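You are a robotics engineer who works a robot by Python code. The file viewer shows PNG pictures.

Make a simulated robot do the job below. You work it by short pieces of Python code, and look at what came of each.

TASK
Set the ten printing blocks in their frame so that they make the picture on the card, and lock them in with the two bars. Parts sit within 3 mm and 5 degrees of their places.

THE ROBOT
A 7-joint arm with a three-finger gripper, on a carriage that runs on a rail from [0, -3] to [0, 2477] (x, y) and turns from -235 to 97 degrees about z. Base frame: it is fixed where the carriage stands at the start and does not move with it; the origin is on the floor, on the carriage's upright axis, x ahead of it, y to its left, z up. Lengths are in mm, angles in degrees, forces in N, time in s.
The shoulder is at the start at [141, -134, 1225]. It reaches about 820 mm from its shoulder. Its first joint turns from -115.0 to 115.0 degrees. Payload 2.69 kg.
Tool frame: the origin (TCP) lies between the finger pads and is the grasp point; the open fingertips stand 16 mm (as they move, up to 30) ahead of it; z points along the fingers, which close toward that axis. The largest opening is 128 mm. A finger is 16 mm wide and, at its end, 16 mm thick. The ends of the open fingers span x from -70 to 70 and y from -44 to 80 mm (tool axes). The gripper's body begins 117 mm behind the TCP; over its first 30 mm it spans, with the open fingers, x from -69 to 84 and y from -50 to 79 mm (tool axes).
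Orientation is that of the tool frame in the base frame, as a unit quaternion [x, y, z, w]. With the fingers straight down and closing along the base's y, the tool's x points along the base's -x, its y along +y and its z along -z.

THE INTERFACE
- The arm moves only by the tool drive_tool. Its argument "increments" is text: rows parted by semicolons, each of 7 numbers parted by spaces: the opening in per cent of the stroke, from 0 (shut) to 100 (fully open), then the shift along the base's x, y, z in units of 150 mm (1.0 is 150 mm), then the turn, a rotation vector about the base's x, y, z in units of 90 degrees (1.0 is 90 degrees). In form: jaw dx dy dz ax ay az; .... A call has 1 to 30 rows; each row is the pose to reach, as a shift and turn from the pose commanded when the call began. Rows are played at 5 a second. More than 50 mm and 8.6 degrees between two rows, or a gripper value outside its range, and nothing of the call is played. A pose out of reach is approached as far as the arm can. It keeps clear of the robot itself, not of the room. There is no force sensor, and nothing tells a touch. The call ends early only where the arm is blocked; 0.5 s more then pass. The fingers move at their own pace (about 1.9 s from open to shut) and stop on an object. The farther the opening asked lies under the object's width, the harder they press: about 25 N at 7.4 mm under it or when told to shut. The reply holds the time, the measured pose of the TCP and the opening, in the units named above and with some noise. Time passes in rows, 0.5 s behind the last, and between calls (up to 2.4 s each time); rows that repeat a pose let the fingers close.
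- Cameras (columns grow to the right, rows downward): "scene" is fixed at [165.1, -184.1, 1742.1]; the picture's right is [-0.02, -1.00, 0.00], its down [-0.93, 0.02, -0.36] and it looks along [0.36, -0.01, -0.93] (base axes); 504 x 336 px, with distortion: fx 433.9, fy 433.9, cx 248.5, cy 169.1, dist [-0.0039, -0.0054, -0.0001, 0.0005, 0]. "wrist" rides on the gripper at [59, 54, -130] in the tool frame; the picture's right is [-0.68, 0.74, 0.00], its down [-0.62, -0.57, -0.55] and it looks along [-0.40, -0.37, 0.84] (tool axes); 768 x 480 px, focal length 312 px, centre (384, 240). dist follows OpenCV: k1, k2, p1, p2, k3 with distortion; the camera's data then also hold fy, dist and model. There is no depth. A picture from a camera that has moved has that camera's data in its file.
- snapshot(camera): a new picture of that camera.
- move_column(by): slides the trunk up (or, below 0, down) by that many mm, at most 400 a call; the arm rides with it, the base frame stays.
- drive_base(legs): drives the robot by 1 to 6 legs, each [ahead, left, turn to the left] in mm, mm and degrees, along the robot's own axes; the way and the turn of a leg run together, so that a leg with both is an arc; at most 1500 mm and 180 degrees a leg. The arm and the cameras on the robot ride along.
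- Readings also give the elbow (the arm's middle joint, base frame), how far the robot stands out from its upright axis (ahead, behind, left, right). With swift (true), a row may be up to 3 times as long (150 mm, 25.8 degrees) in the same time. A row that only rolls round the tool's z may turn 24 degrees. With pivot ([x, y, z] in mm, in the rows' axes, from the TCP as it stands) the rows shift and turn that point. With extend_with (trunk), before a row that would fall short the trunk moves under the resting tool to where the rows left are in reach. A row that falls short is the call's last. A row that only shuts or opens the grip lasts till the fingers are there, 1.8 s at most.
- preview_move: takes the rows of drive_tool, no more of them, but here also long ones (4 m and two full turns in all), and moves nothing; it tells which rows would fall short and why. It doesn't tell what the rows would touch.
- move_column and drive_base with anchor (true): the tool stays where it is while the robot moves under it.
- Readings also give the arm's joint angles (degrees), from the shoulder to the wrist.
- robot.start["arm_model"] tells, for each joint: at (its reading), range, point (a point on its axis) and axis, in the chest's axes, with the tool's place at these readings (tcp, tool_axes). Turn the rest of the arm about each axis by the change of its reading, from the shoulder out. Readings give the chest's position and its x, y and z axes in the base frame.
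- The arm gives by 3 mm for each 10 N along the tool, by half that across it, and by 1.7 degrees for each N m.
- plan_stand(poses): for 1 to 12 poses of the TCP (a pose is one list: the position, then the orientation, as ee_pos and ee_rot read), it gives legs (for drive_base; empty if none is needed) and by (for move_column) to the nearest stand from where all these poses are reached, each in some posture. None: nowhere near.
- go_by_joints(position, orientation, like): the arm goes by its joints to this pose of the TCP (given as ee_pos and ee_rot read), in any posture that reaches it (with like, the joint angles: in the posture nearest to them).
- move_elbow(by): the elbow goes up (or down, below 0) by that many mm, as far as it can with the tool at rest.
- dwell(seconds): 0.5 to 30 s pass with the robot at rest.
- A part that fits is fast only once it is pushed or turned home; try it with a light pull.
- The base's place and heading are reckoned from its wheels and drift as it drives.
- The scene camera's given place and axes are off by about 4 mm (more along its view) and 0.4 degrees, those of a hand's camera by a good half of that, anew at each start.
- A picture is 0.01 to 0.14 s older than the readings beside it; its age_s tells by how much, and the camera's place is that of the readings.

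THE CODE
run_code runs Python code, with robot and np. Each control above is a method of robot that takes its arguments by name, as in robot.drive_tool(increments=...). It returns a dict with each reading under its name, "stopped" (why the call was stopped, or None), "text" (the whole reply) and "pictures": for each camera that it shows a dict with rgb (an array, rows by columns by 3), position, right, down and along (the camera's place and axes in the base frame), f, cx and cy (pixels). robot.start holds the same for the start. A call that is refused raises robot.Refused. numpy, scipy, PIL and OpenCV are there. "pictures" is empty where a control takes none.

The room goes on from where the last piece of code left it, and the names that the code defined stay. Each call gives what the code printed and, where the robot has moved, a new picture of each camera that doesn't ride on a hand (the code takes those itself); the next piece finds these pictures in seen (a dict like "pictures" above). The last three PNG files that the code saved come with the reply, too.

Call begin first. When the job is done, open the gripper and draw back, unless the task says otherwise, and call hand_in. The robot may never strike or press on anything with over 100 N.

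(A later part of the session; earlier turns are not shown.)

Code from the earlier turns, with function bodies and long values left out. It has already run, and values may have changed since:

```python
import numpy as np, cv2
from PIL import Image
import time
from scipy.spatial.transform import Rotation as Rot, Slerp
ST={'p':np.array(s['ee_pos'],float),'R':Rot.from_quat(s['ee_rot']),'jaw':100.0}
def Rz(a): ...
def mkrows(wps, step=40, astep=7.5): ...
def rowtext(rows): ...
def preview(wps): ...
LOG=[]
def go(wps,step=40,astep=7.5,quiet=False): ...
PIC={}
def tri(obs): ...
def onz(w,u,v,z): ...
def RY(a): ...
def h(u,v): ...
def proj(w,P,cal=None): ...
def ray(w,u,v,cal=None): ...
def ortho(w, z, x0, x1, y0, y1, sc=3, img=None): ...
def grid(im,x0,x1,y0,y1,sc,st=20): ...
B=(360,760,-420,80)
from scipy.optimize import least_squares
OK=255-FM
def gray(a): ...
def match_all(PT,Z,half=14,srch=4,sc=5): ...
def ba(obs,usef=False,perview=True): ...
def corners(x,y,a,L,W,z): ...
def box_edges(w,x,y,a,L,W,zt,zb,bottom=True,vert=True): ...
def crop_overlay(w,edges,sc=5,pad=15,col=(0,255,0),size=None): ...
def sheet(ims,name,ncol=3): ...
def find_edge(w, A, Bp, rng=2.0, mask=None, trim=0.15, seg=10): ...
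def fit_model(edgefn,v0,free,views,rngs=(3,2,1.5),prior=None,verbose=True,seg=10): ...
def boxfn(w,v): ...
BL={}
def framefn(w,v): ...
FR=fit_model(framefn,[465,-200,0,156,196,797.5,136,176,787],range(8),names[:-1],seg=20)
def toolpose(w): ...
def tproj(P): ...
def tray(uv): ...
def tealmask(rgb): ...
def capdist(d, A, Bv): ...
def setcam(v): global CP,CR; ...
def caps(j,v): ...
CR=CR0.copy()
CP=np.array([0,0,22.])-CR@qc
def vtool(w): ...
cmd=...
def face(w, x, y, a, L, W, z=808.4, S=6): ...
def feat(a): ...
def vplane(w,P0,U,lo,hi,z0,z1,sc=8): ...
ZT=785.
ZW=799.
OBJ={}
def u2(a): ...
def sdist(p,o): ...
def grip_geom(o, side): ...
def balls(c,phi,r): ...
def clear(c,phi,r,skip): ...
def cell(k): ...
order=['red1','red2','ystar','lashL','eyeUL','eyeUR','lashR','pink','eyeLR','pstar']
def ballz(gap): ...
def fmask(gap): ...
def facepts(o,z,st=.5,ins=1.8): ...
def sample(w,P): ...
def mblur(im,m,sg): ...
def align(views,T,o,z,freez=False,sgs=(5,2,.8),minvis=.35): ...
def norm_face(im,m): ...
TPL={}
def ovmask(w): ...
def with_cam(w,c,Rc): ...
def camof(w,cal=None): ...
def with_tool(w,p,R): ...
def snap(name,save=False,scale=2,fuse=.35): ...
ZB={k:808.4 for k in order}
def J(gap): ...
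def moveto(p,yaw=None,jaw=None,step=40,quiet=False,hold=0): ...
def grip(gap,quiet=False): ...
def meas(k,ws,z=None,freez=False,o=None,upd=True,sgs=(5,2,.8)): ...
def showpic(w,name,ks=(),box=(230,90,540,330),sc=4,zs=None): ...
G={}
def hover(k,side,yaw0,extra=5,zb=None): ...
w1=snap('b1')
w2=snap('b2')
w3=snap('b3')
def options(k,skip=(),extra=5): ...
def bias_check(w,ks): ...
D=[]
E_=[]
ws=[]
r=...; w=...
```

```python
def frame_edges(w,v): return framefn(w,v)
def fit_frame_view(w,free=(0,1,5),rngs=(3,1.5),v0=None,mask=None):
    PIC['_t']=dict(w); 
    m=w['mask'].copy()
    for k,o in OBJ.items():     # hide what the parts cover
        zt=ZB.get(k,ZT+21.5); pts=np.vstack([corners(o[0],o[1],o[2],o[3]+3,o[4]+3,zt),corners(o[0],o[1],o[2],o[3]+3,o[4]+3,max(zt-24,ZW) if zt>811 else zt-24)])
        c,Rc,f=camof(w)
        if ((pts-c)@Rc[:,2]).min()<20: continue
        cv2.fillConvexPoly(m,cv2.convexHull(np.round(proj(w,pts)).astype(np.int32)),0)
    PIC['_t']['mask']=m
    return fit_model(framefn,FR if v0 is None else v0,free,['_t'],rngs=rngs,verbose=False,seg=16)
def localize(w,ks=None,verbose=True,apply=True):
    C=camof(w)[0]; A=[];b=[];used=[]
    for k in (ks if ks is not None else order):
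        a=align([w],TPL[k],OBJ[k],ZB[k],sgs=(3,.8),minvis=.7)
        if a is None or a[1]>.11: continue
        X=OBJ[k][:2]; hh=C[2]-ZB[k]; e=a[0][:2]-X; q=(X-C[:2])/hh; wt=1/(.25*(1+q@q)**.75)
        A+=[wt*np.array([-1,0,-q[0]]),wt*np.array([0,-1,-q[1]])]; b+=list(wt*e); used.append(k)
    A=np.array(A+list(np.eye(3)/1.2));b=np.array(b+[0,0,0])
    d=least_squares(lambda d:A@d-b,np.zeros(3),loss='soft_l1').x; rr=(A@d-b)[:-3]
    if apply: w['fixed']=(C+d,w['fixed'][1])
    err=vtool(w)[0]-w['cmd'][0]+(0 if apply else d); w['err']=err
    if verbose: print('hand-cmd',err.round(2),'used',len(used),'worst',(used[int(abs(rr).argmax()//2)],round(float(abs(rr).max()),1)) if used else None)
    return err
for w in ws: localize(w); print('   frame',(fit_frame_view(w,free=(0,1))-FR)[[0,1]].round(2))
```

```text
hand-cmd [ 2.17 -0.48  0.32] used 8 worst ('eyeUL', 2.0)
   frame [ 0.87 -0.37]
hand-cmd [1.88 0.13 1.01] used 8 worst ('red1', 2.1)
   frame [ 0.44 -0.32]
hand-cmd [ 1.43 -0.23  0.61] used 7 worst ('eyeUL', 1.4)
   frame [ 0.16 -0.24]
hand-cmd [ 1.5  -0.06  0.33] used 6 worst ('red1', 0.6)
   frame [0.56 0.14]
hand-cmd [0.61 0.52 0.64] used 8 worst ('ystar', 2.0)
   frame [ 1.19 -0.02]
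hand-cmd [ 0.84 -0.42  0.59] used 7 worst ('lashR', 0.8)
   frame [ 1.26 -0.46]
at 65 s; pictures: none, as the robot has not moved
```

```python
t0=time.time()
for n,(p,a) in cmd.items():
    w=PIC[n]; w.setdefault('mask',OK); w['cmd']=(np.array(p)+[-.2,1.4,-.45],RY(a)); c,Rc,f=camof(w); w['fixed']=(c,Rc)
old=[n for n in cmd if n!='f36']; new=['b1','b2','b3']+['c%d'%i for i in range(6)]
nr=[k for k in order if k!='red1']
for it in range(2):
    for n in old: localize(PIC[n],nr,verbose=False)
    for n in new: localize(PIC[n],order,verbose=False)
    for k in order:
        a=align([PIC[n] for n in (new if k=='red1' else old+new)],TPL[k],OBJ[k],ZB[k],True,sgs=(.8,),minvis=.8)
        if it: print(k,a[0].round(2),a[2])
        OBJ[k][:3]=align([PIC[n] for n in (new if k=='red1' else old+new)],TPL[k],OBJ[k],ZB[k],False,sgs=(.8,),minvis=.8)[0][:3]
print({n:PIC[n]['err'].round(1).tolist() for n in old+new})
FR=fit_model(framefn,FR,range(8),old+new,rngs=(2,1.5),seg=20)
for k in ('long','short'): BL[k]=fit_model(boxfn,BL[k],range(7),old+new,rngs=(2,1.5),seg=20)
for k in ['ystar','lashL','pstar','red2','pink']: print(k,end=' '); fit_model(boxfn,[*OBJ[k],808.4,785],range(7),old+new,rngs=(2,1.5))
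print(time.time()-t0)
```

```text
red1 [ 686.17 -213.13  -76.1   808.32] 9
red2 [ 688.68 -288.87   -3.75  808.27] 16
ystar [553.13  -4.91  82.49 808.31] 8
lashL [ 673.37 -149.6  -179.03  808.43] 17
eyeUL [ 621.31 -366.57 -146.69  808.49] 8
eyeUR [ 608.13 -134.88   -2.49  808.4 ] 22
lashR [ 609.88 -263.83  -66.71  808.31] 19
pink [675.6  -61.52  99.73 808.49] 13
eyeLR [598.59 -65.69 -86.43 808.41] 11
pstar [ 490.19 -355.16 -166.25  808.41] 12
{'a1': [1.3, -0.4, -0.3], 'a2': [0.8, -0.5, -0.7], 'a3': [0.2, -0.8, 0.2], 'a4': [0.1, -0.4, -0.5], 'a5': [0.5, -1.6, -0.2], 'a6': [0.4, -0.8, -0.4], 'a7': [0.3, -0.8, -0.7], 'a8': [-0.1, -1.2, -0.4], 'a9': [0.5, -0.7, -1.1], 'a10': [-0.2, -0.4, 0.4], 'a11': [0.1, -0.3, -1.0], 'a12': [0.7, -0.3, 0.5], 'a13': [0.8, -0.6, -0.4], 'a14': [0.3, -1.2, 1.1], 'b1': [-0.3, 0.0, 0.4], 'b2': [0.1, -0.5, -0.2], 'b3': [0.7, 0.1, -0.2], 'c0': [2.1, -0.4, 0.5], 'c1': [1.8, 0.2, 1.1], 'c2': [1.5, -0.3, 0.7], 'c3': [1.5, -0.1, 0.4], 'c4': [0.7, 0.5, 0.8], 'c5': [0.8, -0.5, 0.7]}
[465.45, -201.6, 0.17, 155.28, 194.94, 798.07, 136.68, 176.34, 787.0] n 628 med 0.19
[473.58, -61.55, 1.05, 174.02, 14.78, 806.15, 784.98] n 220 med 0.15
[446.09, 5.71, -15.13, 118.36, 14.79, 806.09, 785.18] n 131 med 0.17
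ystar [553.02, -5.07, 82.62, 38.33, 38.73, 808.21, 784.46] n 173 med 0.13
lashL [674.44, -149.52, -179.37, 38.36, 38.48, 808.23, 784.69] n 263 med 0.12
pstar [490.12, -356.26, -166.37, 38.56, 38.56, 808.28, 784.33] n 263 med 0.14
red2 [689.09, -289.34, -3.84, 38.53, 78.28, 808.19, 784.44] n 416 med 0.13
pink [676.82, -60.72, 99.45, 38.61, 78.26, 808.51, 784.6] n 341 med 0.11
72.53061199188232
at 65 s; pictures: none, as the robot has not moved
```

```python
for k in order:
    vs=new+['hov_red1'][:0] if k=='red1' else old+new
    v=fit_model(boxfn,[*OBJ[k][:3],38.5,OBJ[k][4]-1,808.3,784.6],range(3),vs,rngs=(2.5,1.5),verbose=False); print(k,(v[:3]-OBJ[k][:3]).round(2))
    OBJ[k][:3]=v[:3]; ZB[k]=808.3
    fs=[sample(PIC[n],facepts(OBJ[k],808.3)) for n in vs]; TPL[k]=np.median([norm_face(*f) for f in fs if f[1].mean()>.97],0).astype(np.float32)
OBJ['long']=np.array([*BL['long'][:2],BL['long'][2]+90,14.8,174.0]); OBJ['short']=np.array([*BL['short'][:3],118.4,14.8])
ZT=784.6;ZW=798.1;ZF=790.0;ZB['long']=ZB['short']=806.1
ST['p']=ST['p']+[1.4,0,.6]
def hover(k,side,yaw0,extra=5,zb=None):
    o=OBJ[k]; c,r=grip_geom(o,side); yaw=o[2]+side-90; yaw+=120*round((yaw0-yaw)/120)
    zb=ZB[k]-5.8 if zb is None else zb
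    G.update(k=k,side=side,r=r,zb=zb,extra=extra)
    if ST['p'][2]<868: moveto([*ST['p'][:2],880],quiet=True)
    moveto([*c,880],yaw,J(2*(r+extra-8)),quiet=True); moveto([*c,zb+22+28],step=20,hold=1)
    w=snap('hov_'+k); localize(w,[q for q in order if q!=k]); old_=OBJ[k].copy(); v=meas(k,[w]); print('clear',clear(c,o[2]+side,r+extra,[k]))
    G['ok']=v is not None and np.abs(v[:3]-old_[:3]).max()<2.5
    return w
def descend(w):
    k=G['k'];c,r=grip_geom(OBJ[k],G['side']); e=np.clip(w['err'],-2,2)*.8
    moveto(np.array([*c,G['zb']+22+14])-e,step=15,quiet=True); moveto(np.array([*c,G['zb']+22])-e,step=6,hold=1)
    w=snap('low_'+k); localize(w,[q for q in order if q!=k]); meas(k,[w],upd=False); print('axis - wanted',(vtool(w)[0]-[*c,G['zb']+22]).round(2)); return w
w=hover('red1',180,14,extra=4.5)
if G['ok']: w=descend(w)
showpic(w,'v',['red1','red2','lashL'])
```

```text
red1 [0.14 0.06 0.15]
red2 [ 0.45 -0.47 -0.1 ]
ystar [-0.08 -0.12 -0.11]
lashL [ 1.08  0.07 -0.33]
eyeUL [-0.42  0.74  0.05]
eyeUR [ 0.54  0.33 -0.05]
lashR [ 0.12 -0.5  -0.04]
pink [ 1.28  0.82 -0.25]
eyeLR [ 0.74  0.6  -0.37]
pstar [-0.07 -1.01 -0.15]
t 70.4 pos [687.8, -219.0, 851.4] err [ 0.5 -1.8 -1.1] rerr [ 0.09  0.24 -0.28] gap 57.0 J [14.1, 6.6, 71.8, 43.1, -21.9, 77.1, -56.2]
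hand-cmd [-0.22 -0.05 -0.62] used 3 worst ('lashL', 0.2)
red1 [ 686.25 -213.03  -76.23  808.3 ] moved [-0.03  0.04 -0.28] res 0.070 views 1
clear (4.3, 'red2')
t 71.9 pos [687.2, -218.0, 825.5] err [-0.2 -0.8  0.5] rerr [-0.04  0.34 -0.28] gap 57.0 J [14.1, 6.6, 75.5, 41.9, -20.8, 74.3, -55.2]
hand-cmd [-0.33  0.3  -0.28] used 3 worst ('lashL', 0.5)
red1 [ 686.23 -213.04  -76.13  808.3 ] moved [-0.01 -0.    0.1 ] res 0.080 views 1
axis - wanted [-0.15  0.34  0.21]
at 72 s; pictures: scene, v.png
```

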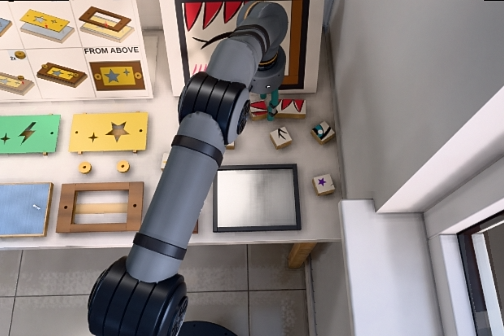

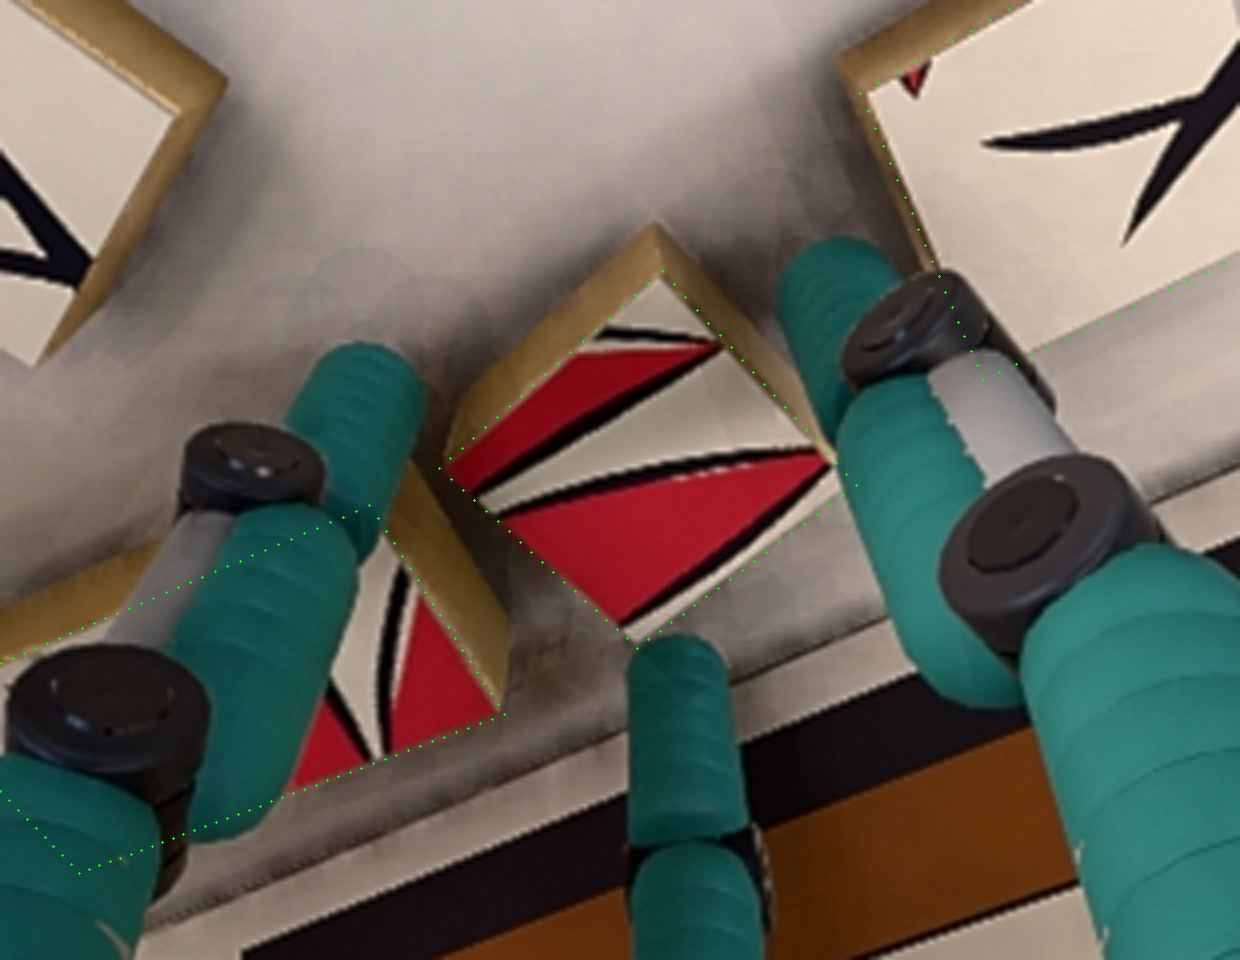

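```python
def align6(w,k,o,z):
    T=TPL[k]; Pl=facepts([0,0,0,*o[3:]],0); sh=Pl.shape
    def pts(v): return (Rot.from_rotvec(np.radians([v[4],v[5],0]))*Rz(v[2])).apply(Pl.reshape(-1,3)).reshape(sh)+[v[0],v[1],v[3]]
    v=np.array([*o[:3],z,0,0.])
    for sg in (4,1.5,.8):
        m=sample(w,pts(v))[1]; m=cv2.erode(m.astype(np.uint8),np.ones((3,3),np.uint8))>0; t=mblur(T,m,sg)[m]
        def res(u):
            im=mblur(sample(w,pts(u))[0],m,sg)[m]; r=[]
            for c in range(3):
                Am=np.stack([im[:,c],np.ones(len(im))],1); r.append(Am@np.linalg.lstsq(Am,t[:,c],rcond=None)[0]-t[:,c])
            return np.concatenate(r)
        for it in range(8):
            r=res(v); Jm=np.stack([(res(v+np.eye(6)[i]*.15)-res(v-np.eye(6)[i]*.15))/.3 for i in range(6)],1)
            Hh=Jm.T@Jm+np.diag([1e-3,1e-3,1e-3,.01,.004,.004]); g=Jm.T@r+np.array([0,0,0,.01*(v[3]-z),.004*v[4],.004*v[5]])
            du=np.clip(-np.linalg.solve(Hh,g),-2,2); v+=du
            if abs(du).max()<.03: break
    return v,float(res(v).std()),m.mean()
def held_pose(w):
    p,R=vtool(w); q=p+R.apply(G['rel']); yaw=np.degrees((R*G['R0'].inv()).as_rotvec()[2]) if False else G['dang']+ST['yaw']
    return np.array([q[0],q[1],yaw,*OBJ[G['k']][3:]]),q[2]
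def inhand(name='inh',upd=True,w=None):
    k=G['k']; w=w or snap(name); o,z=held_pose(w); v,e,vis=align6(w,k,o,z); p,R=vtool(w)
    a=align([w],TPL[k],o,z,False,sgs=(3,.8),minvis=.2)
    rel=R.inv().apply(np.array([a[0][0],a[0][1],z])-p); rel6=R.inv().apply(np.array([v[0],v[1],v[3]])-p)
    print('in hand: shift',(rel-G['rel']).round(2),'turn %.2f'%(a[0][2]-o[2]),'res %.3f'%a[1],'| 6dof shift',(rel6-G['rel']).round(2),'tilt',v[4:].round(1),'res %.3f vis %.2f'%(e,vis))
    if upd and a[1]<.13:
        G['rel']=rel; G['dang']+=a[0][2]-o[2]
    OBJ[k],ZB[k]=held_pose(w)
    return w
def close_lift(w,sq=5,lift=30):
    k=G['k']; p,R=vtool(w); G['rel']=R.inv().apply(np.array([*OBJ[k][:2],ZB[k]])-p); G['dang']=OBJ[k][2]-ST['yaw']; G['R0']=R
    G['gap']=2*(G['r']-8); grip(G['gap']-sq)
    moveto(ST['p']+[0,0,8],step=4,quiet=True); moveto(ST['p']+[0,0,lift-8],step=12,hold=1)
    return inhand('inh_'+k)
w=close_lift(w); showpic(w,'v',['red1'])
```

```text
t 73.1 pos [687.2, -218.0, 825.7] err [-0.2 -0.8  0.7] rerr [ 0.07  0.36 -0.28] gap 47.8 J [14.1, 6.6, 75.4, 41.9, -20.8, 74.2, -55.2]
t 74.8 pos [688.8, -218.1, 854.4] err [ 1.4 -0.9 -0.6] rerr [-0.06  0.45 -0.28] gap 50.5 J [14.3, 6.3, 71.6, 43.1, -22.0, 77.6, -56.3]
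in hand: shift [1.28 1.49 0.01] turn -8.16 res 0.095 | 6dof shift [-0.53  0.92  3.8 ] tilt [-1.2 -0.2] res 0.082 vis 0.90
at 75 s; pictures: scene, v.png
```

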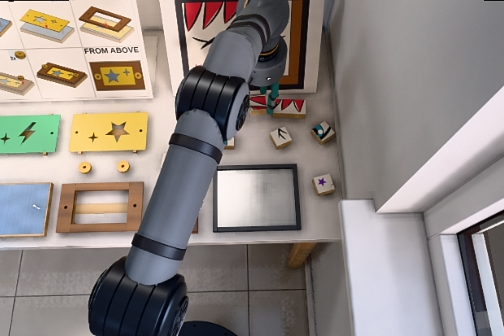

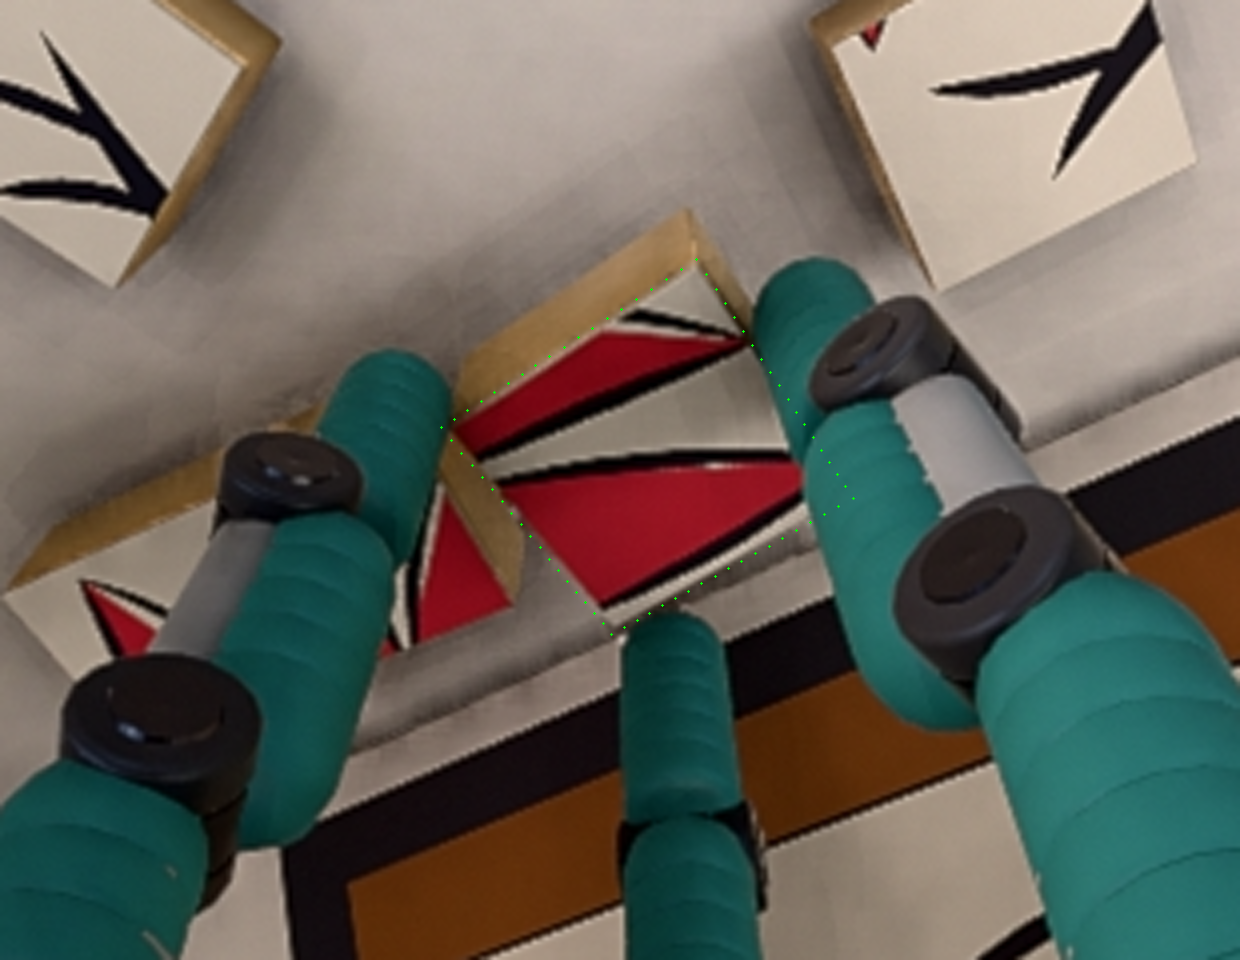

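```python
def fit_balls(w,gap=None):
    a=cv2.resize(w['rgb'],None,fx=4,fy=4,interpolation=cv2.INTER_LINEAR).astype(float)
    m=((a[...,1]-a[...,0])>28).astype(np.uint8); cs,_=cv2.findContours(m,cv2.RETR_EXTERNAL,cv2.CHAIN_APPROX_NONE)
    C=((np.concatenate([c for c in cs if len(c)>300])[:,0]+.5)/4-.5)[::2]; D=tray(C); out=[]
    g=gap or w['finger_gap']
    for ang in (90,210,330):
        v=np.array([g/2+8,0.]); 
        def cap(v): q=u2(ang)*v[0]+u2(ang+90)*v[1]; z=ballz(2*(v[0]-8)); return np.array([*q,z]),np.array([*q,z-20])
        for tol in (3,1.5,.8):
            A,Bv=cap(v); sel=(np.linalg.norm(C-tproj(A),axis=1)<311.8*11/((A-CP)@CR[:,2]))&(abs(capdist(D,A,Bv)-7.45)<tol)
            v=least_squares(lambda v:capdist(D[sel],*cap(v))-7.45,v,loss='soft_l1',f_scale=.3).x
        out.append(v.round(2).tolist())
    return out
print(fit_balls(PIC['low_red1']),PIC['low_red1']['finger_gap']); print(fit_balls(PIC['inh_red1']))
moveto(ST['p']-[0,0,12],step=6); w=inhand('i2',upd=False); print(fit_balls(w))
r=robot.dwell(seconds=2); ST['last']=r; print(r['finger_gap']); w=inhand('i3',upd=False); print(fit_balls(w))
showpic(w,'v',['red1'])
```

```text
[[36.85, -0.07], [37.31, -0.33], [36.61, -0.06]] 57.0
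[[32.79, 0.18], [33.6, -0.44], [32.84, -0.14]]
t 75.6 pos [686.7, -220.2, 843.2] err [-0.7 -3.   0.2] rerr [ 0.07  0.36 -0.28] gap 50.5 J [14.3, 6.4, 72.9, 43.0, -21.5, 76.0, -55.8]
in hand: shift [-0.   -0.01 -0.  ] turn 0.02 res 0.097 | 6dof shift [-1.78 -0.54  3.7 ] tilt [-1.2 -0.1] res 0.084 vis 0.90
[[32.85, 0.07], [33.46, -0.34], [32.85, -0.07]]
50.5
in hand: shift [-0.01 -0.02 -0.  ] turn 0.08 res 0.097 | 6dof shift [-1.68 -0.47  3.43] tilt [-1.   0.1] res 0.083 vis 0.90
[[32.84, 0.14], [33.59, -0.36], [32.86, -0.14]]
at 78 s; pictures: scene, v.png
```

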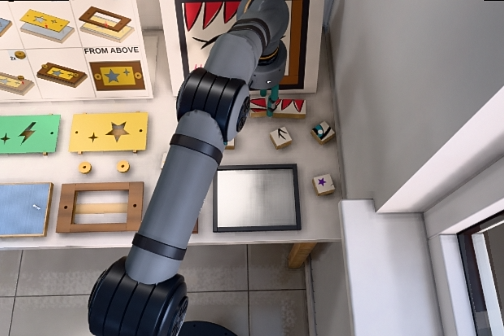

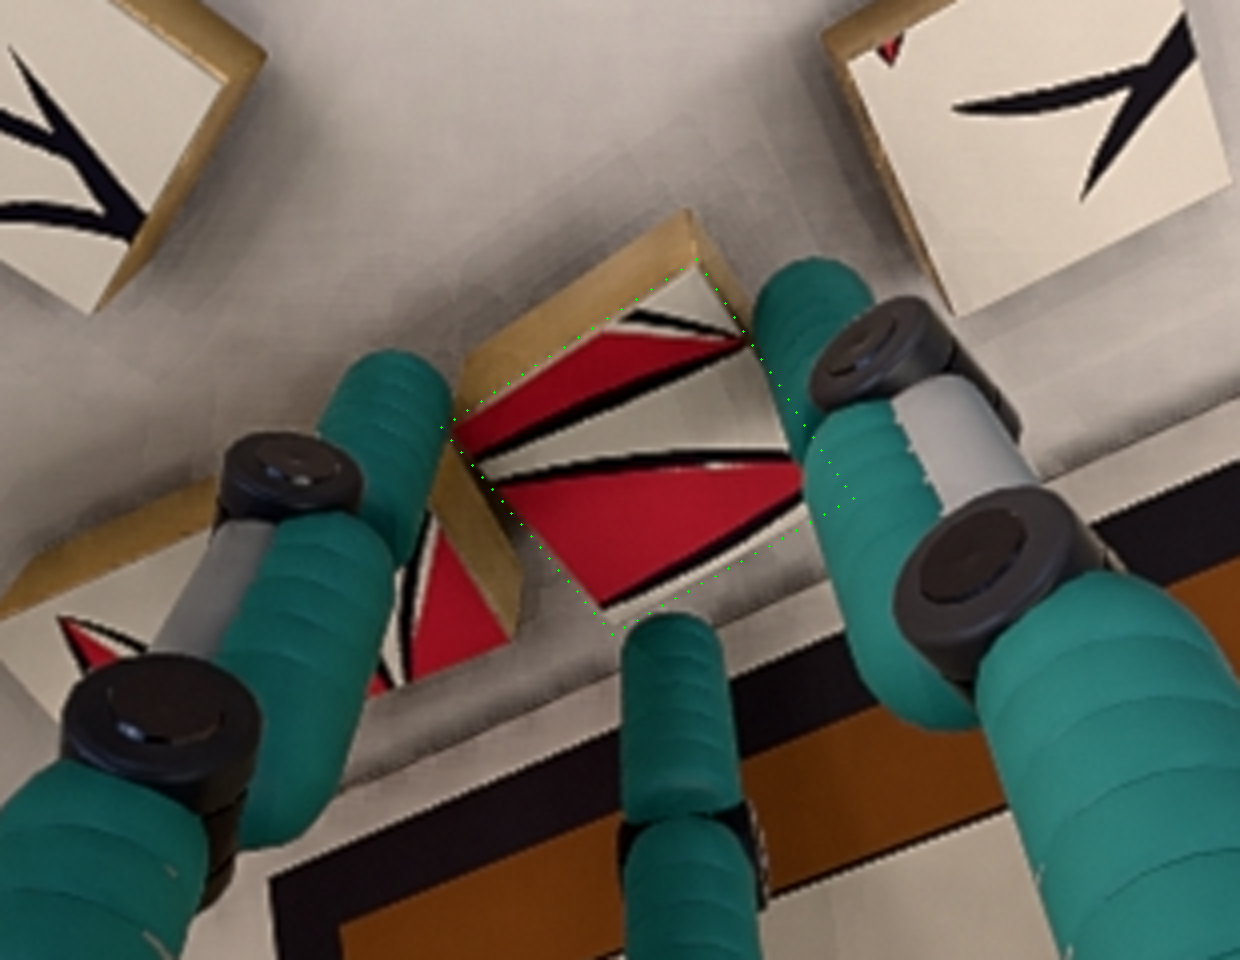

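```python
for t in LOG[-5:]: print([l for l in t.split('\n') if not l.startswith(('joint','elbow','trunk','robot','stands','chest'))])
def gripview(w,z,half=50,sc=8):
    p,R=vtool(w); b=(p[0]-half,p[0]+half,p[1]-half,p[1]+half); im=ortho(w,z,*b,sc)
    for a in (90,210,330):
        q=p+R.apply([*(u2(a)*(w['finger_gap']/2+8)),22]); cv2.circle(im,(int((b[3]-q[1])*sc),int((b[1]-q[0])*sc)),8*sc,(255,255,0),1)
    return im
w=PIC['i3']; o,z=held_pose(w)
sheet([gripview(PIC['low_red1'],808.3),gripview(w,z-3.6)],'v',2)
```

```text
['time_s: 71.9', 'ee_pos: [687.2, -218.0, 825.5]', 'ee_rot: [-0.12, 0.993, 0.0, -0.003]', 'finger_gap: 57.0']
['time_s: 73.1', 'ee_pos: [687.2, -218.0, 825.7]', 'ee_rot: [-0.12, 0.993, 0.001, -0.003]', 'finger_gap: 47.8']
['time_s: 74.0', 'ee_pos: [687.4, -217.3, 835.0]', 'ee_rot: [-0.12, 0.993, 0.001, -0.003]', 'finger_gap: 50.5']
['time_s: 74.8', 'ee_pos: [688.8, -218.1, 854.4]', 'ee_rot: [-0.12, 0.993, 0.0, -0.004]', 'finger_gap: 50.5']
['time_s: 75.6', 'ee_pos: [686.7, -220.2, 843.2]', 'ee_rot: [-0.12, 0.993, 0.001, -0.003]', 'finger_gap: 50.5']
at 78 s; pictures: v.png
```

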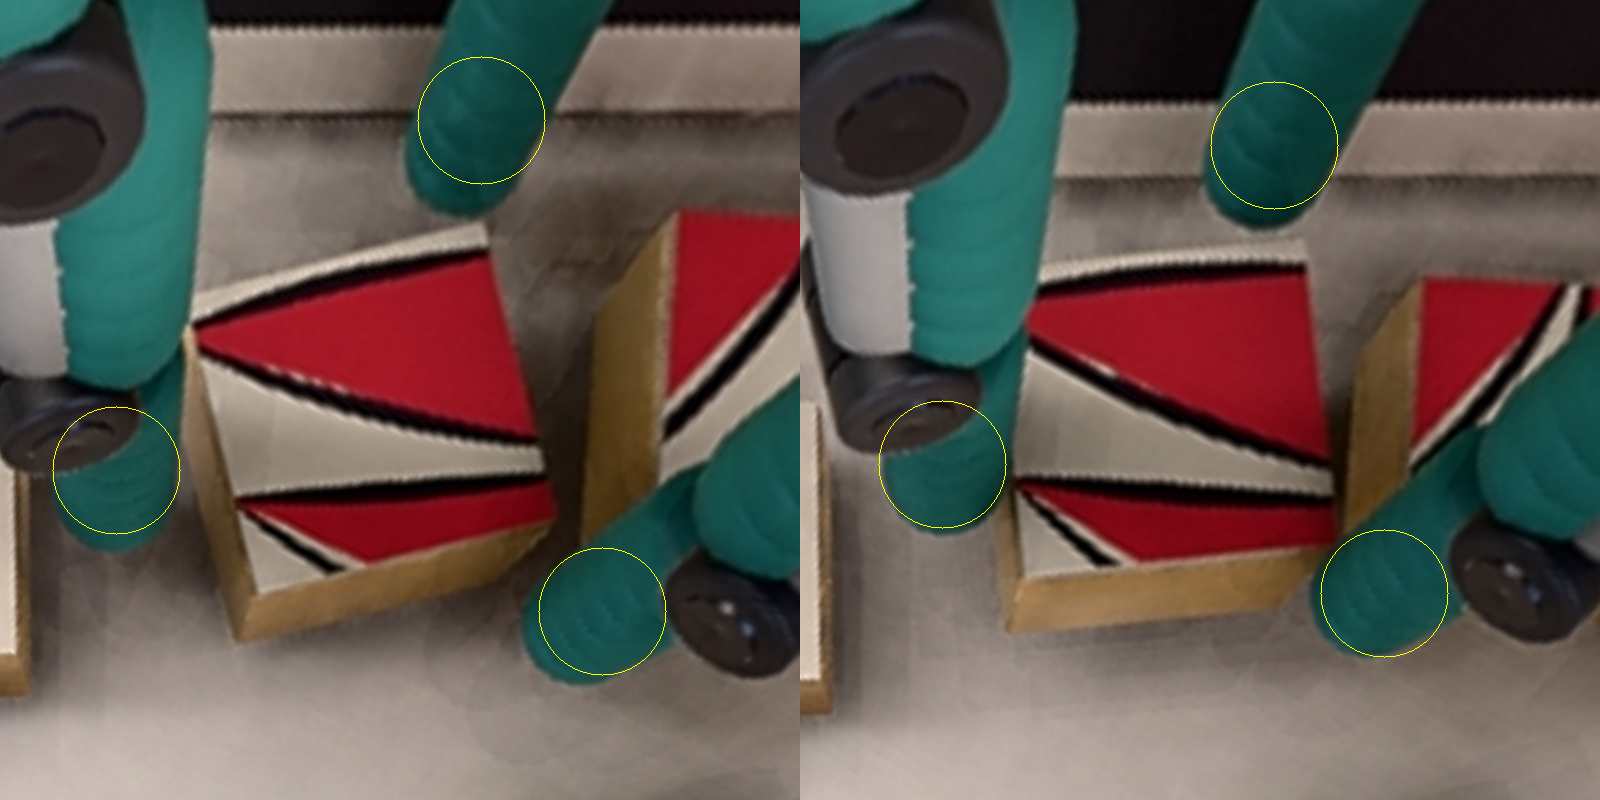

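```python
v,e,vis=align6(w,'red1',o,z); p,R=vtool(w); G['rel']=R.inv().apply(np.array([v[0],v[1],v[3]])-p); print(G['rel'],G['dang']+ST['yaw'])
def tcp_for(xy,ztop,yaw): return np.array([*xy,ztop])-RY(yaw).apply(G['rel'])
moveto(tcp_for([650,-205],808.3+12,ST['yaw']),step=12,quiet=True)
moveto(tcp_for([612,-197],808.3+10,ST['yaw']),step=12,quiet=True)
moveto(tcp_for([612,-197],808.3+3,ST['yaw']),step=4,hold=1)
w=snap('i4'); localize(w,nr); inhand(w=w,upd=False)
moveto(tcp_for([612,-197],808.3,ST['yaw'])-[0,0,w['err'][2]],step=2,hold=1)
w=snap('i5'); localize(w,nr); inhand(w=w,upd=False)
grip(60); ZB['red1']=808.3
w=snap('i6'); localize(w,nr); meas('red1',[w]); print(align6(w,'red1',OBJ['red1'],808.3))
showpic(w,'v',['red1'])
```

```text
[-0.56693298  4.90291534 19.86233387] -84.39041832525258
t 80.9 pos [612.8, -203.3, 831.3] err [ 0.2 -1.4  0.1] rerr [ 0.07  0.36 -0.28] gap 50.5 J [1.1, 25.6, 59.5, 79.2, -12.9, 48.4, -53.1]
hand-cmd [ 0.37 -0.33 -0.03] used 3 worst ('eyeLR', 0.2)
in hand: shift [-0.05  0.08 -0.  ] turn 0.13 res 0.066 | 6dof shift [ 0.02 -0.02 -0.08] tilt [-1.6 -0.1] res 0.067 vis 0.90
t 81.6 pos [612.9, -203.7, 829.4] err [ 0.3 -1.8  1.2] rerr [ 0.07  0.36 -0.28] gap 50.5 J [1.1, 25.6, 59.9, 79.1, -12.8, 48.1, -53.0]
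hand-cmd [ 0.56 -0.42  0.2 ] used 3 worst ('eyeLR', 0.2)
in hand: shift [-0.04  0.07 -0.  ] turn 0.12 res 0.067 | 6dof shift [-0.01 -0.03 -0.02] tilt [-1.5 -0.1] res 0.068 vis 0.90
t 82.5 pos [613.0, -203.7, 829.4] err [ 0.4 -1.8  1.2] rerr [ 0.07  0.36 -0.28] gap 60.1 J [1.1, 25.6, 59.9, 79.1, -12.8, 48.1, -53.0]
hand-cmd [ 0.62 -0.47  0.18] used 3 worst ('red2', 0.4)
red1 [ 610.03 -197.12  -88.42  808.3 ] moved [-2.43  0.31 -4.03] res 0.064 views 1
(array([ 6.10862244e+02, -1.97266908e+02, -8.92572973e+01,  8.06558488e+02,
       -1.89990124e+00, -3.78820458e-01]), 0.062232542681270576, np.float64(1.0))
at 83 s; pictures: scene, v.png
```

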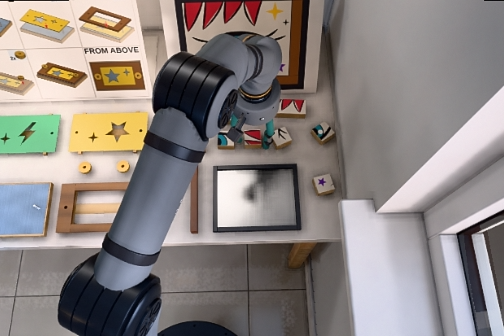

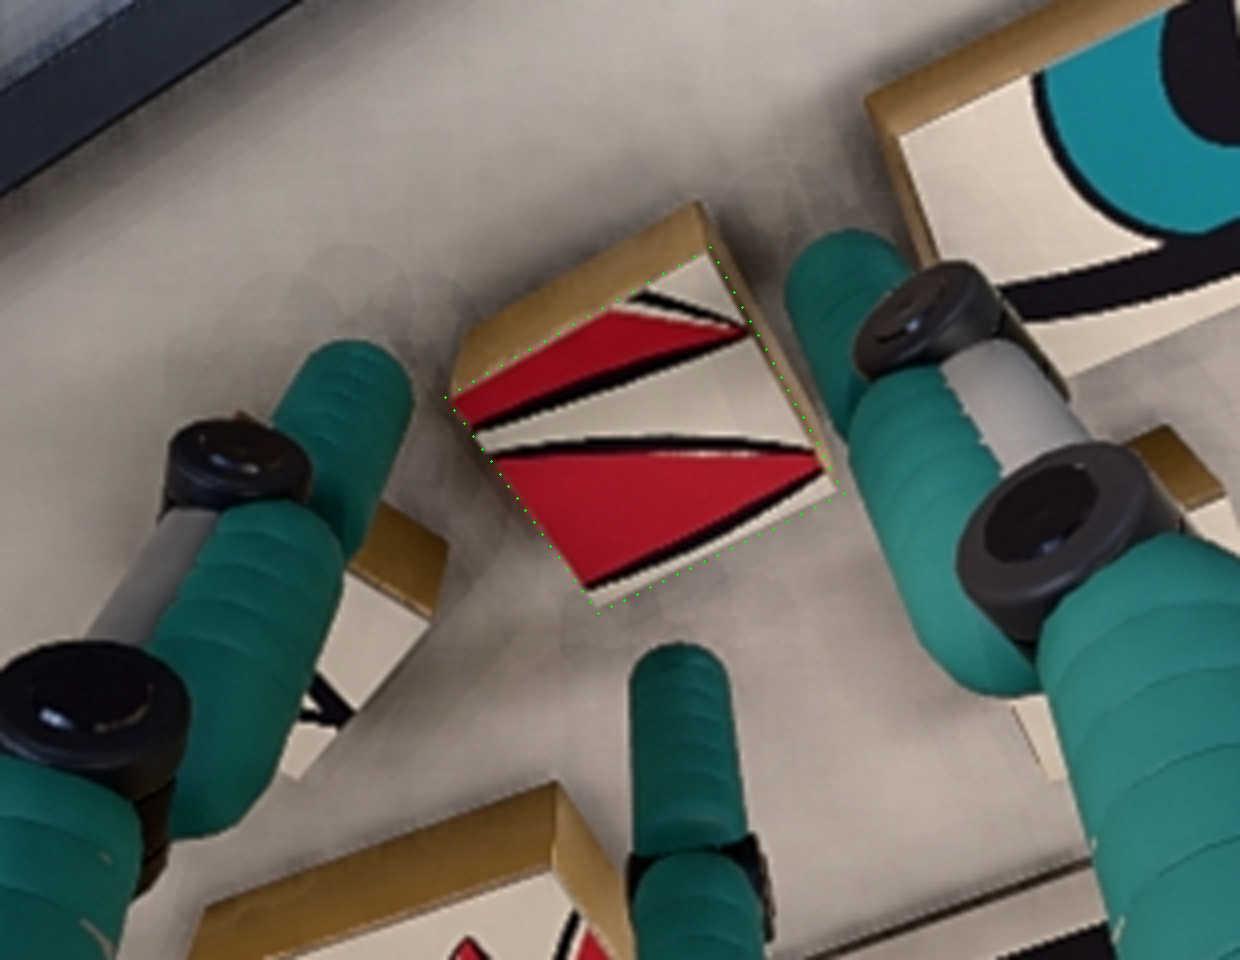

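```python
moveto(ST['p']+[0,0,35],step=12,quiet=True)
w=snap('i7'); localize(w,nr); meas('red1',[w])
def grip_geom(o,side,yb=None):
    yb=G.get('yb') if yb is None else yb
    dep,wid=(o[3],o[4]) if side%180==0 else (o[4],o[3])
    r3=(dep+16)/1.5; r2=(wid/2+8)/np.cos(np.radians(30))
    if r3<r2*.95 or wid>60: r=r3; off=r-(dep/2+8)
    else: r=r2; off=yb
    return o[:2]-off*u2(o[2]+side),r
def options(k,skip=(),extra=4.5,ybs=(-16,-12,-8,-4)):
    o=OBJ[k]
    for side in (0,90,180,270):
        if o[4]>50 and side%180: continue
        phi=o[2]+side
        ys=[(round(float(p)),round(float(p-((o[2]+180)%360-180)))) for p in [(phi-90)%120+120*i for i in (-2,-1,0,1)] if -215<p<135]
        print('  ',k,'side',side,[(yb,*clear(grip_geom(o,side,yb)[0],phi,grip_geom(o,side,yb)[1]+extra,[k,*skip])) for yb in ybs],ys)
options('red1')
```

```text
hand-cmd [ 0.25 -0.21  0.53] used 5 worst ('pstar', 0.4)
red1 [ 609.91 -197.07  -88.49  808.3 ] moved [-0.12  0.05 -0.07] res 0.042 views 1
   red1 side 0 [(-16, -14.8, 'lashR'), (-12, -11.1, 'lashR'), (-8, -7.3, 'lashR'), (-4, -3.6, 'lashR')] [(-178, -90), (-58, 30), (62, 150)]
   red1 side 90 [(-16, 3.2, 'eyeUR'), (-12, 3.5, 'eyeUR'), (-8, 3.8, 'eyeUR'), (-4, 4.1, 'eyeUR')] [(-208, -120), (-88, 0), (32, 120)]
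   red1 side 180 [(-16, -17.8, 'eyeUR'), (-12, -13.8, 'eyeUR'), (-8, -9.8, 'eyeUR'), (-4, -5.8, 'eyeUR')] [(-118, -30), (2, 90), (122, 210)]
   red1 side 270 [(-16, 2.9, 'eyeUR'), (-12, 2.4, 'lashR'), (-8, 1.9, 'lashR'), (-4, 2.1, 'eyeUR')] [(-148, -60), (-28, 60), (92, 180)]
at 84 s; pictures: scene
```

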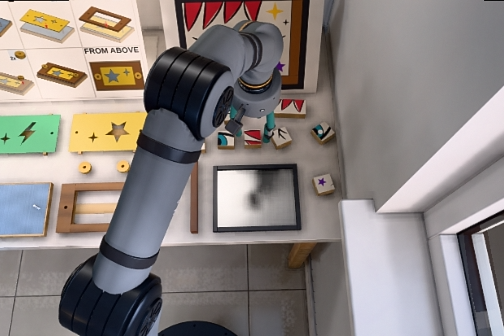

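```python
G['yb']=-16
w=hover('red1',270,-28,extra=4,zb=808.3-6)
assert G['ok']
w=descend(w); ims=[gripview(w,808.3,60,6)]
k='red1'; p,R=vtool(w); G['rel']=R.inv().apply(np.array([*OBJ[k][:2],ZB[k]])-p); G['dang']=OBJ[k][2]-ST['yaw']; G['gap']=2*(G['r']-8)
inhand(w=w,upd=False)
grip(G['gap']-5); w=snap('j1'); localize(w,nr); inhand(w=w,upd=False); ims.append(gripview(w,808.3,60,6)); print(fit_balls(w))
grip(G['gap']-5); w=snap('j2'); localize(w,nr); inhand(w=w,upd=False)
moveto(ST['p']+[0,0,5],step=2.5,hold=1); w=snap('j3'); localize(w,nr); inhand(w=w,upd=False); ims.append(gripview(w,ZB[k],60,6))
sheet(ims,'v',3)
```

```text
t 86.8 pos [592.8, -197.7, 854.1] err [-1.1 -0.2  1.8] rerr [ 0.    0.   -0.11] gap 56.2 J [-5.2, 34.6, 54.5, 84.6, -12.4, 47.6, -13.3]
hand-cmd [-0.67  0.04 -0.5 ] used 3 worst ('lashL', 0.4)
red1 [ 609.92 -197.22  -88.68  808.3 ] moved [ 0.01 -0.15 -0.19] res 0.078 views 1
clear (3.4, 'eyeUR')
t 88.5 pos [594.9, -198.5, 825.2] err [ 0.4 -0.9  0.5] rerr [ 0.03  0.11 -0.11] gap 56.2 J [-5.2, 34.6, 58.6, 83.5, -11.5, 44.2, -12.3]
hand-cmd [ 0.18 -0.25 -0.31] used 3 worst ('lashL', 0.4)
red1 [ 609.94 -197.18  -88.77  808.3 ] moved [ 0.01  0.04 -0.09] res 0.090 views 1
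axis - wanted [ 0.72 -0.29  0.09]
in hand: shift [ 0.01  0.05 -0.  ] turn -0.08 res 0.090 | 6dof shift [-0.03  0.31  0.37] tilt [1.1 1.2] res 0.086 vis 0.81
t 89.9 pos [594.9, -198.4, 825.4] err [ 0.4 -0.8  0.7] rerr [ 0.    0.   -0.11] gap 47.9 J [-5.2, 34.6, 58.6, 83.5, -11.5, 44.1, -12.2]
hand-cmd [ 0.23 -0.22 -0.12] used 3 worst ('lashL', 0.3)
in hand: shift [ 0.28  0.14 -0.  ] turn -0.29 res 0.091 | 6dof shift [-2.35 -1.87  5.65] tilt [-4.8 -1.8] res 0.092 vis 0.65
[[31.61, -0.09], [33.32, 0.32], [31.55, -0.09]]
t 90.6 pos [594.9, -198.4, 825.4] err [ 0.4 -0.8  0.7] rerr [ 0.    0.   -0.11] gap 47.9 J [-5.2, 34.6, 58.6, 83.5, -11.5, 44.2, -12.2]
hand-cmd [ 0.23 -0.22 -0.11] used 3 worst ('lashL', 0.3)
in hand: shift [ 0.28  0.13 -0.  ] turn -0.28 res 0.091 | 6dof shift [-1.83 -1.48  4.58] tilt [-3.8 -1.1] res 0.091 vis 0.65
t 91.3 pos [594.5, -198.5, 830.2] err [ 0.  -0.9  0.5] rerr [ 0.    0.   -0.11] gap 47.9 J [-5.1, 34.5, 57.9, 83.6, -11.6, 44.7, -12.4]
hand-cmd [ 0.2  -0.32 -0.09] used 3 worst ('lashL', 0.4)
in hand: shift [0.28 0.14 0.  ] turn -0.22 res 0.090 | 6dof shift [-1.81 -1.47  4.54] tilt [-3.9 -0.9] res 0.090 vis 0.64
at 91 s; pictures: scene
```

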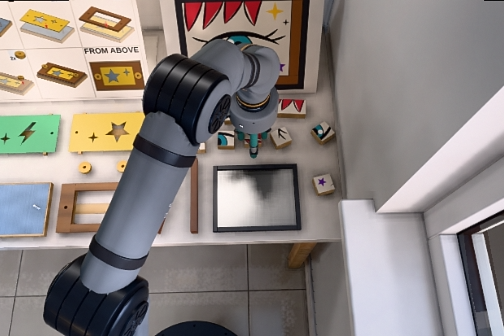

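```python
moveto(ST['p']+[0,0,30],step=10,hold=1); w=inhand('j4'); ims=ims[:2]+[gripview(w,ZB[k],60,6)]
ZIN=ZF+23.7
def carry(xy,ang=None,dz=26,yaw_at=None):
    # carry the held part to above xy, with its up along ang; top dz above its seated height
    ang=FR[2] if ang is None else ang
    yaw=ST['yaw']+((ang-(G['dang']+ST['yaw'])+180)%360-180 if yaw_at is None else 0)
    if yaw_at is not None: yaw=ang-G['dang']; yaw+=360*round((yaw_at-yaw)/360)
    zt=G.get('zin',ZIN); t=tcp_for(xy,zt+dz,yaw); zc=max(t[2],ST['p'][2])
    if zc>ST['p'][2]+.5: moveto([*ST['p'][:2],zc],step=15,quiet=True)
    moveto([*t[:2],zc],yaw,step=25,quiet=True); moveto(t,step=10,hold=1)
    w=snap('car_'+G['k']); OBJ[G['k']],ZB[G['k']]=held_pose(w); localize(w,[q for q in order if q!=G['k']]); inhand(w=w)
    print('frame seen at',(fit_frame_view(w,free=(0,1))-FR)[[0,1]].round(2))
    return w
w=carry(cell('red1')+[-3,-3],yaw_at=60)
sheet([i[60:660,60:660] for i in ims],'v2',3); showpic(w,'v',['red1'],box=(130,30,640,400),sc=3)
```

```text
t 92.3 pos [593.3, -199.2, 859.6] err [-1.2 -1.6 -0.1] rerr [ 0.    0.   -0.11] gap 47.9 J [-4.7, 34.0, 53.6, 84.6, -12.8, 48.8, -13.5]
in hand: shift [0.27 0.14 0.  ] turn -0.32 res 0.090 | 6dof shift [-1.72 -1.32  4.38] tilt [-3.3 -0.9] res 0.090 vis 0.64
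t 95.8 pos [513.4, -152.3, 856.1] err [ 1.8 -1.1  0.3] rerr [-0.21  0.14  0.25] gap 47.9 J [-3.9, 32.5, 41.8, 116.2, -7.3, 25.5, -95.1]
hand-cmd [ 0.17 -0.54 -0.12] used 3 worst ('lashL', 0.5)
in hand: shift [0.09 0.1  0.  ] turn 0.61 res 0.041 | 6dof shift [-0.7  -0.33  1.81] tilt [1.  0.9] res 0.037 vis 0.62
frame seen at [-0.49 -0.28]
at 96 s; pictures: scene, v2.png, v.png
```

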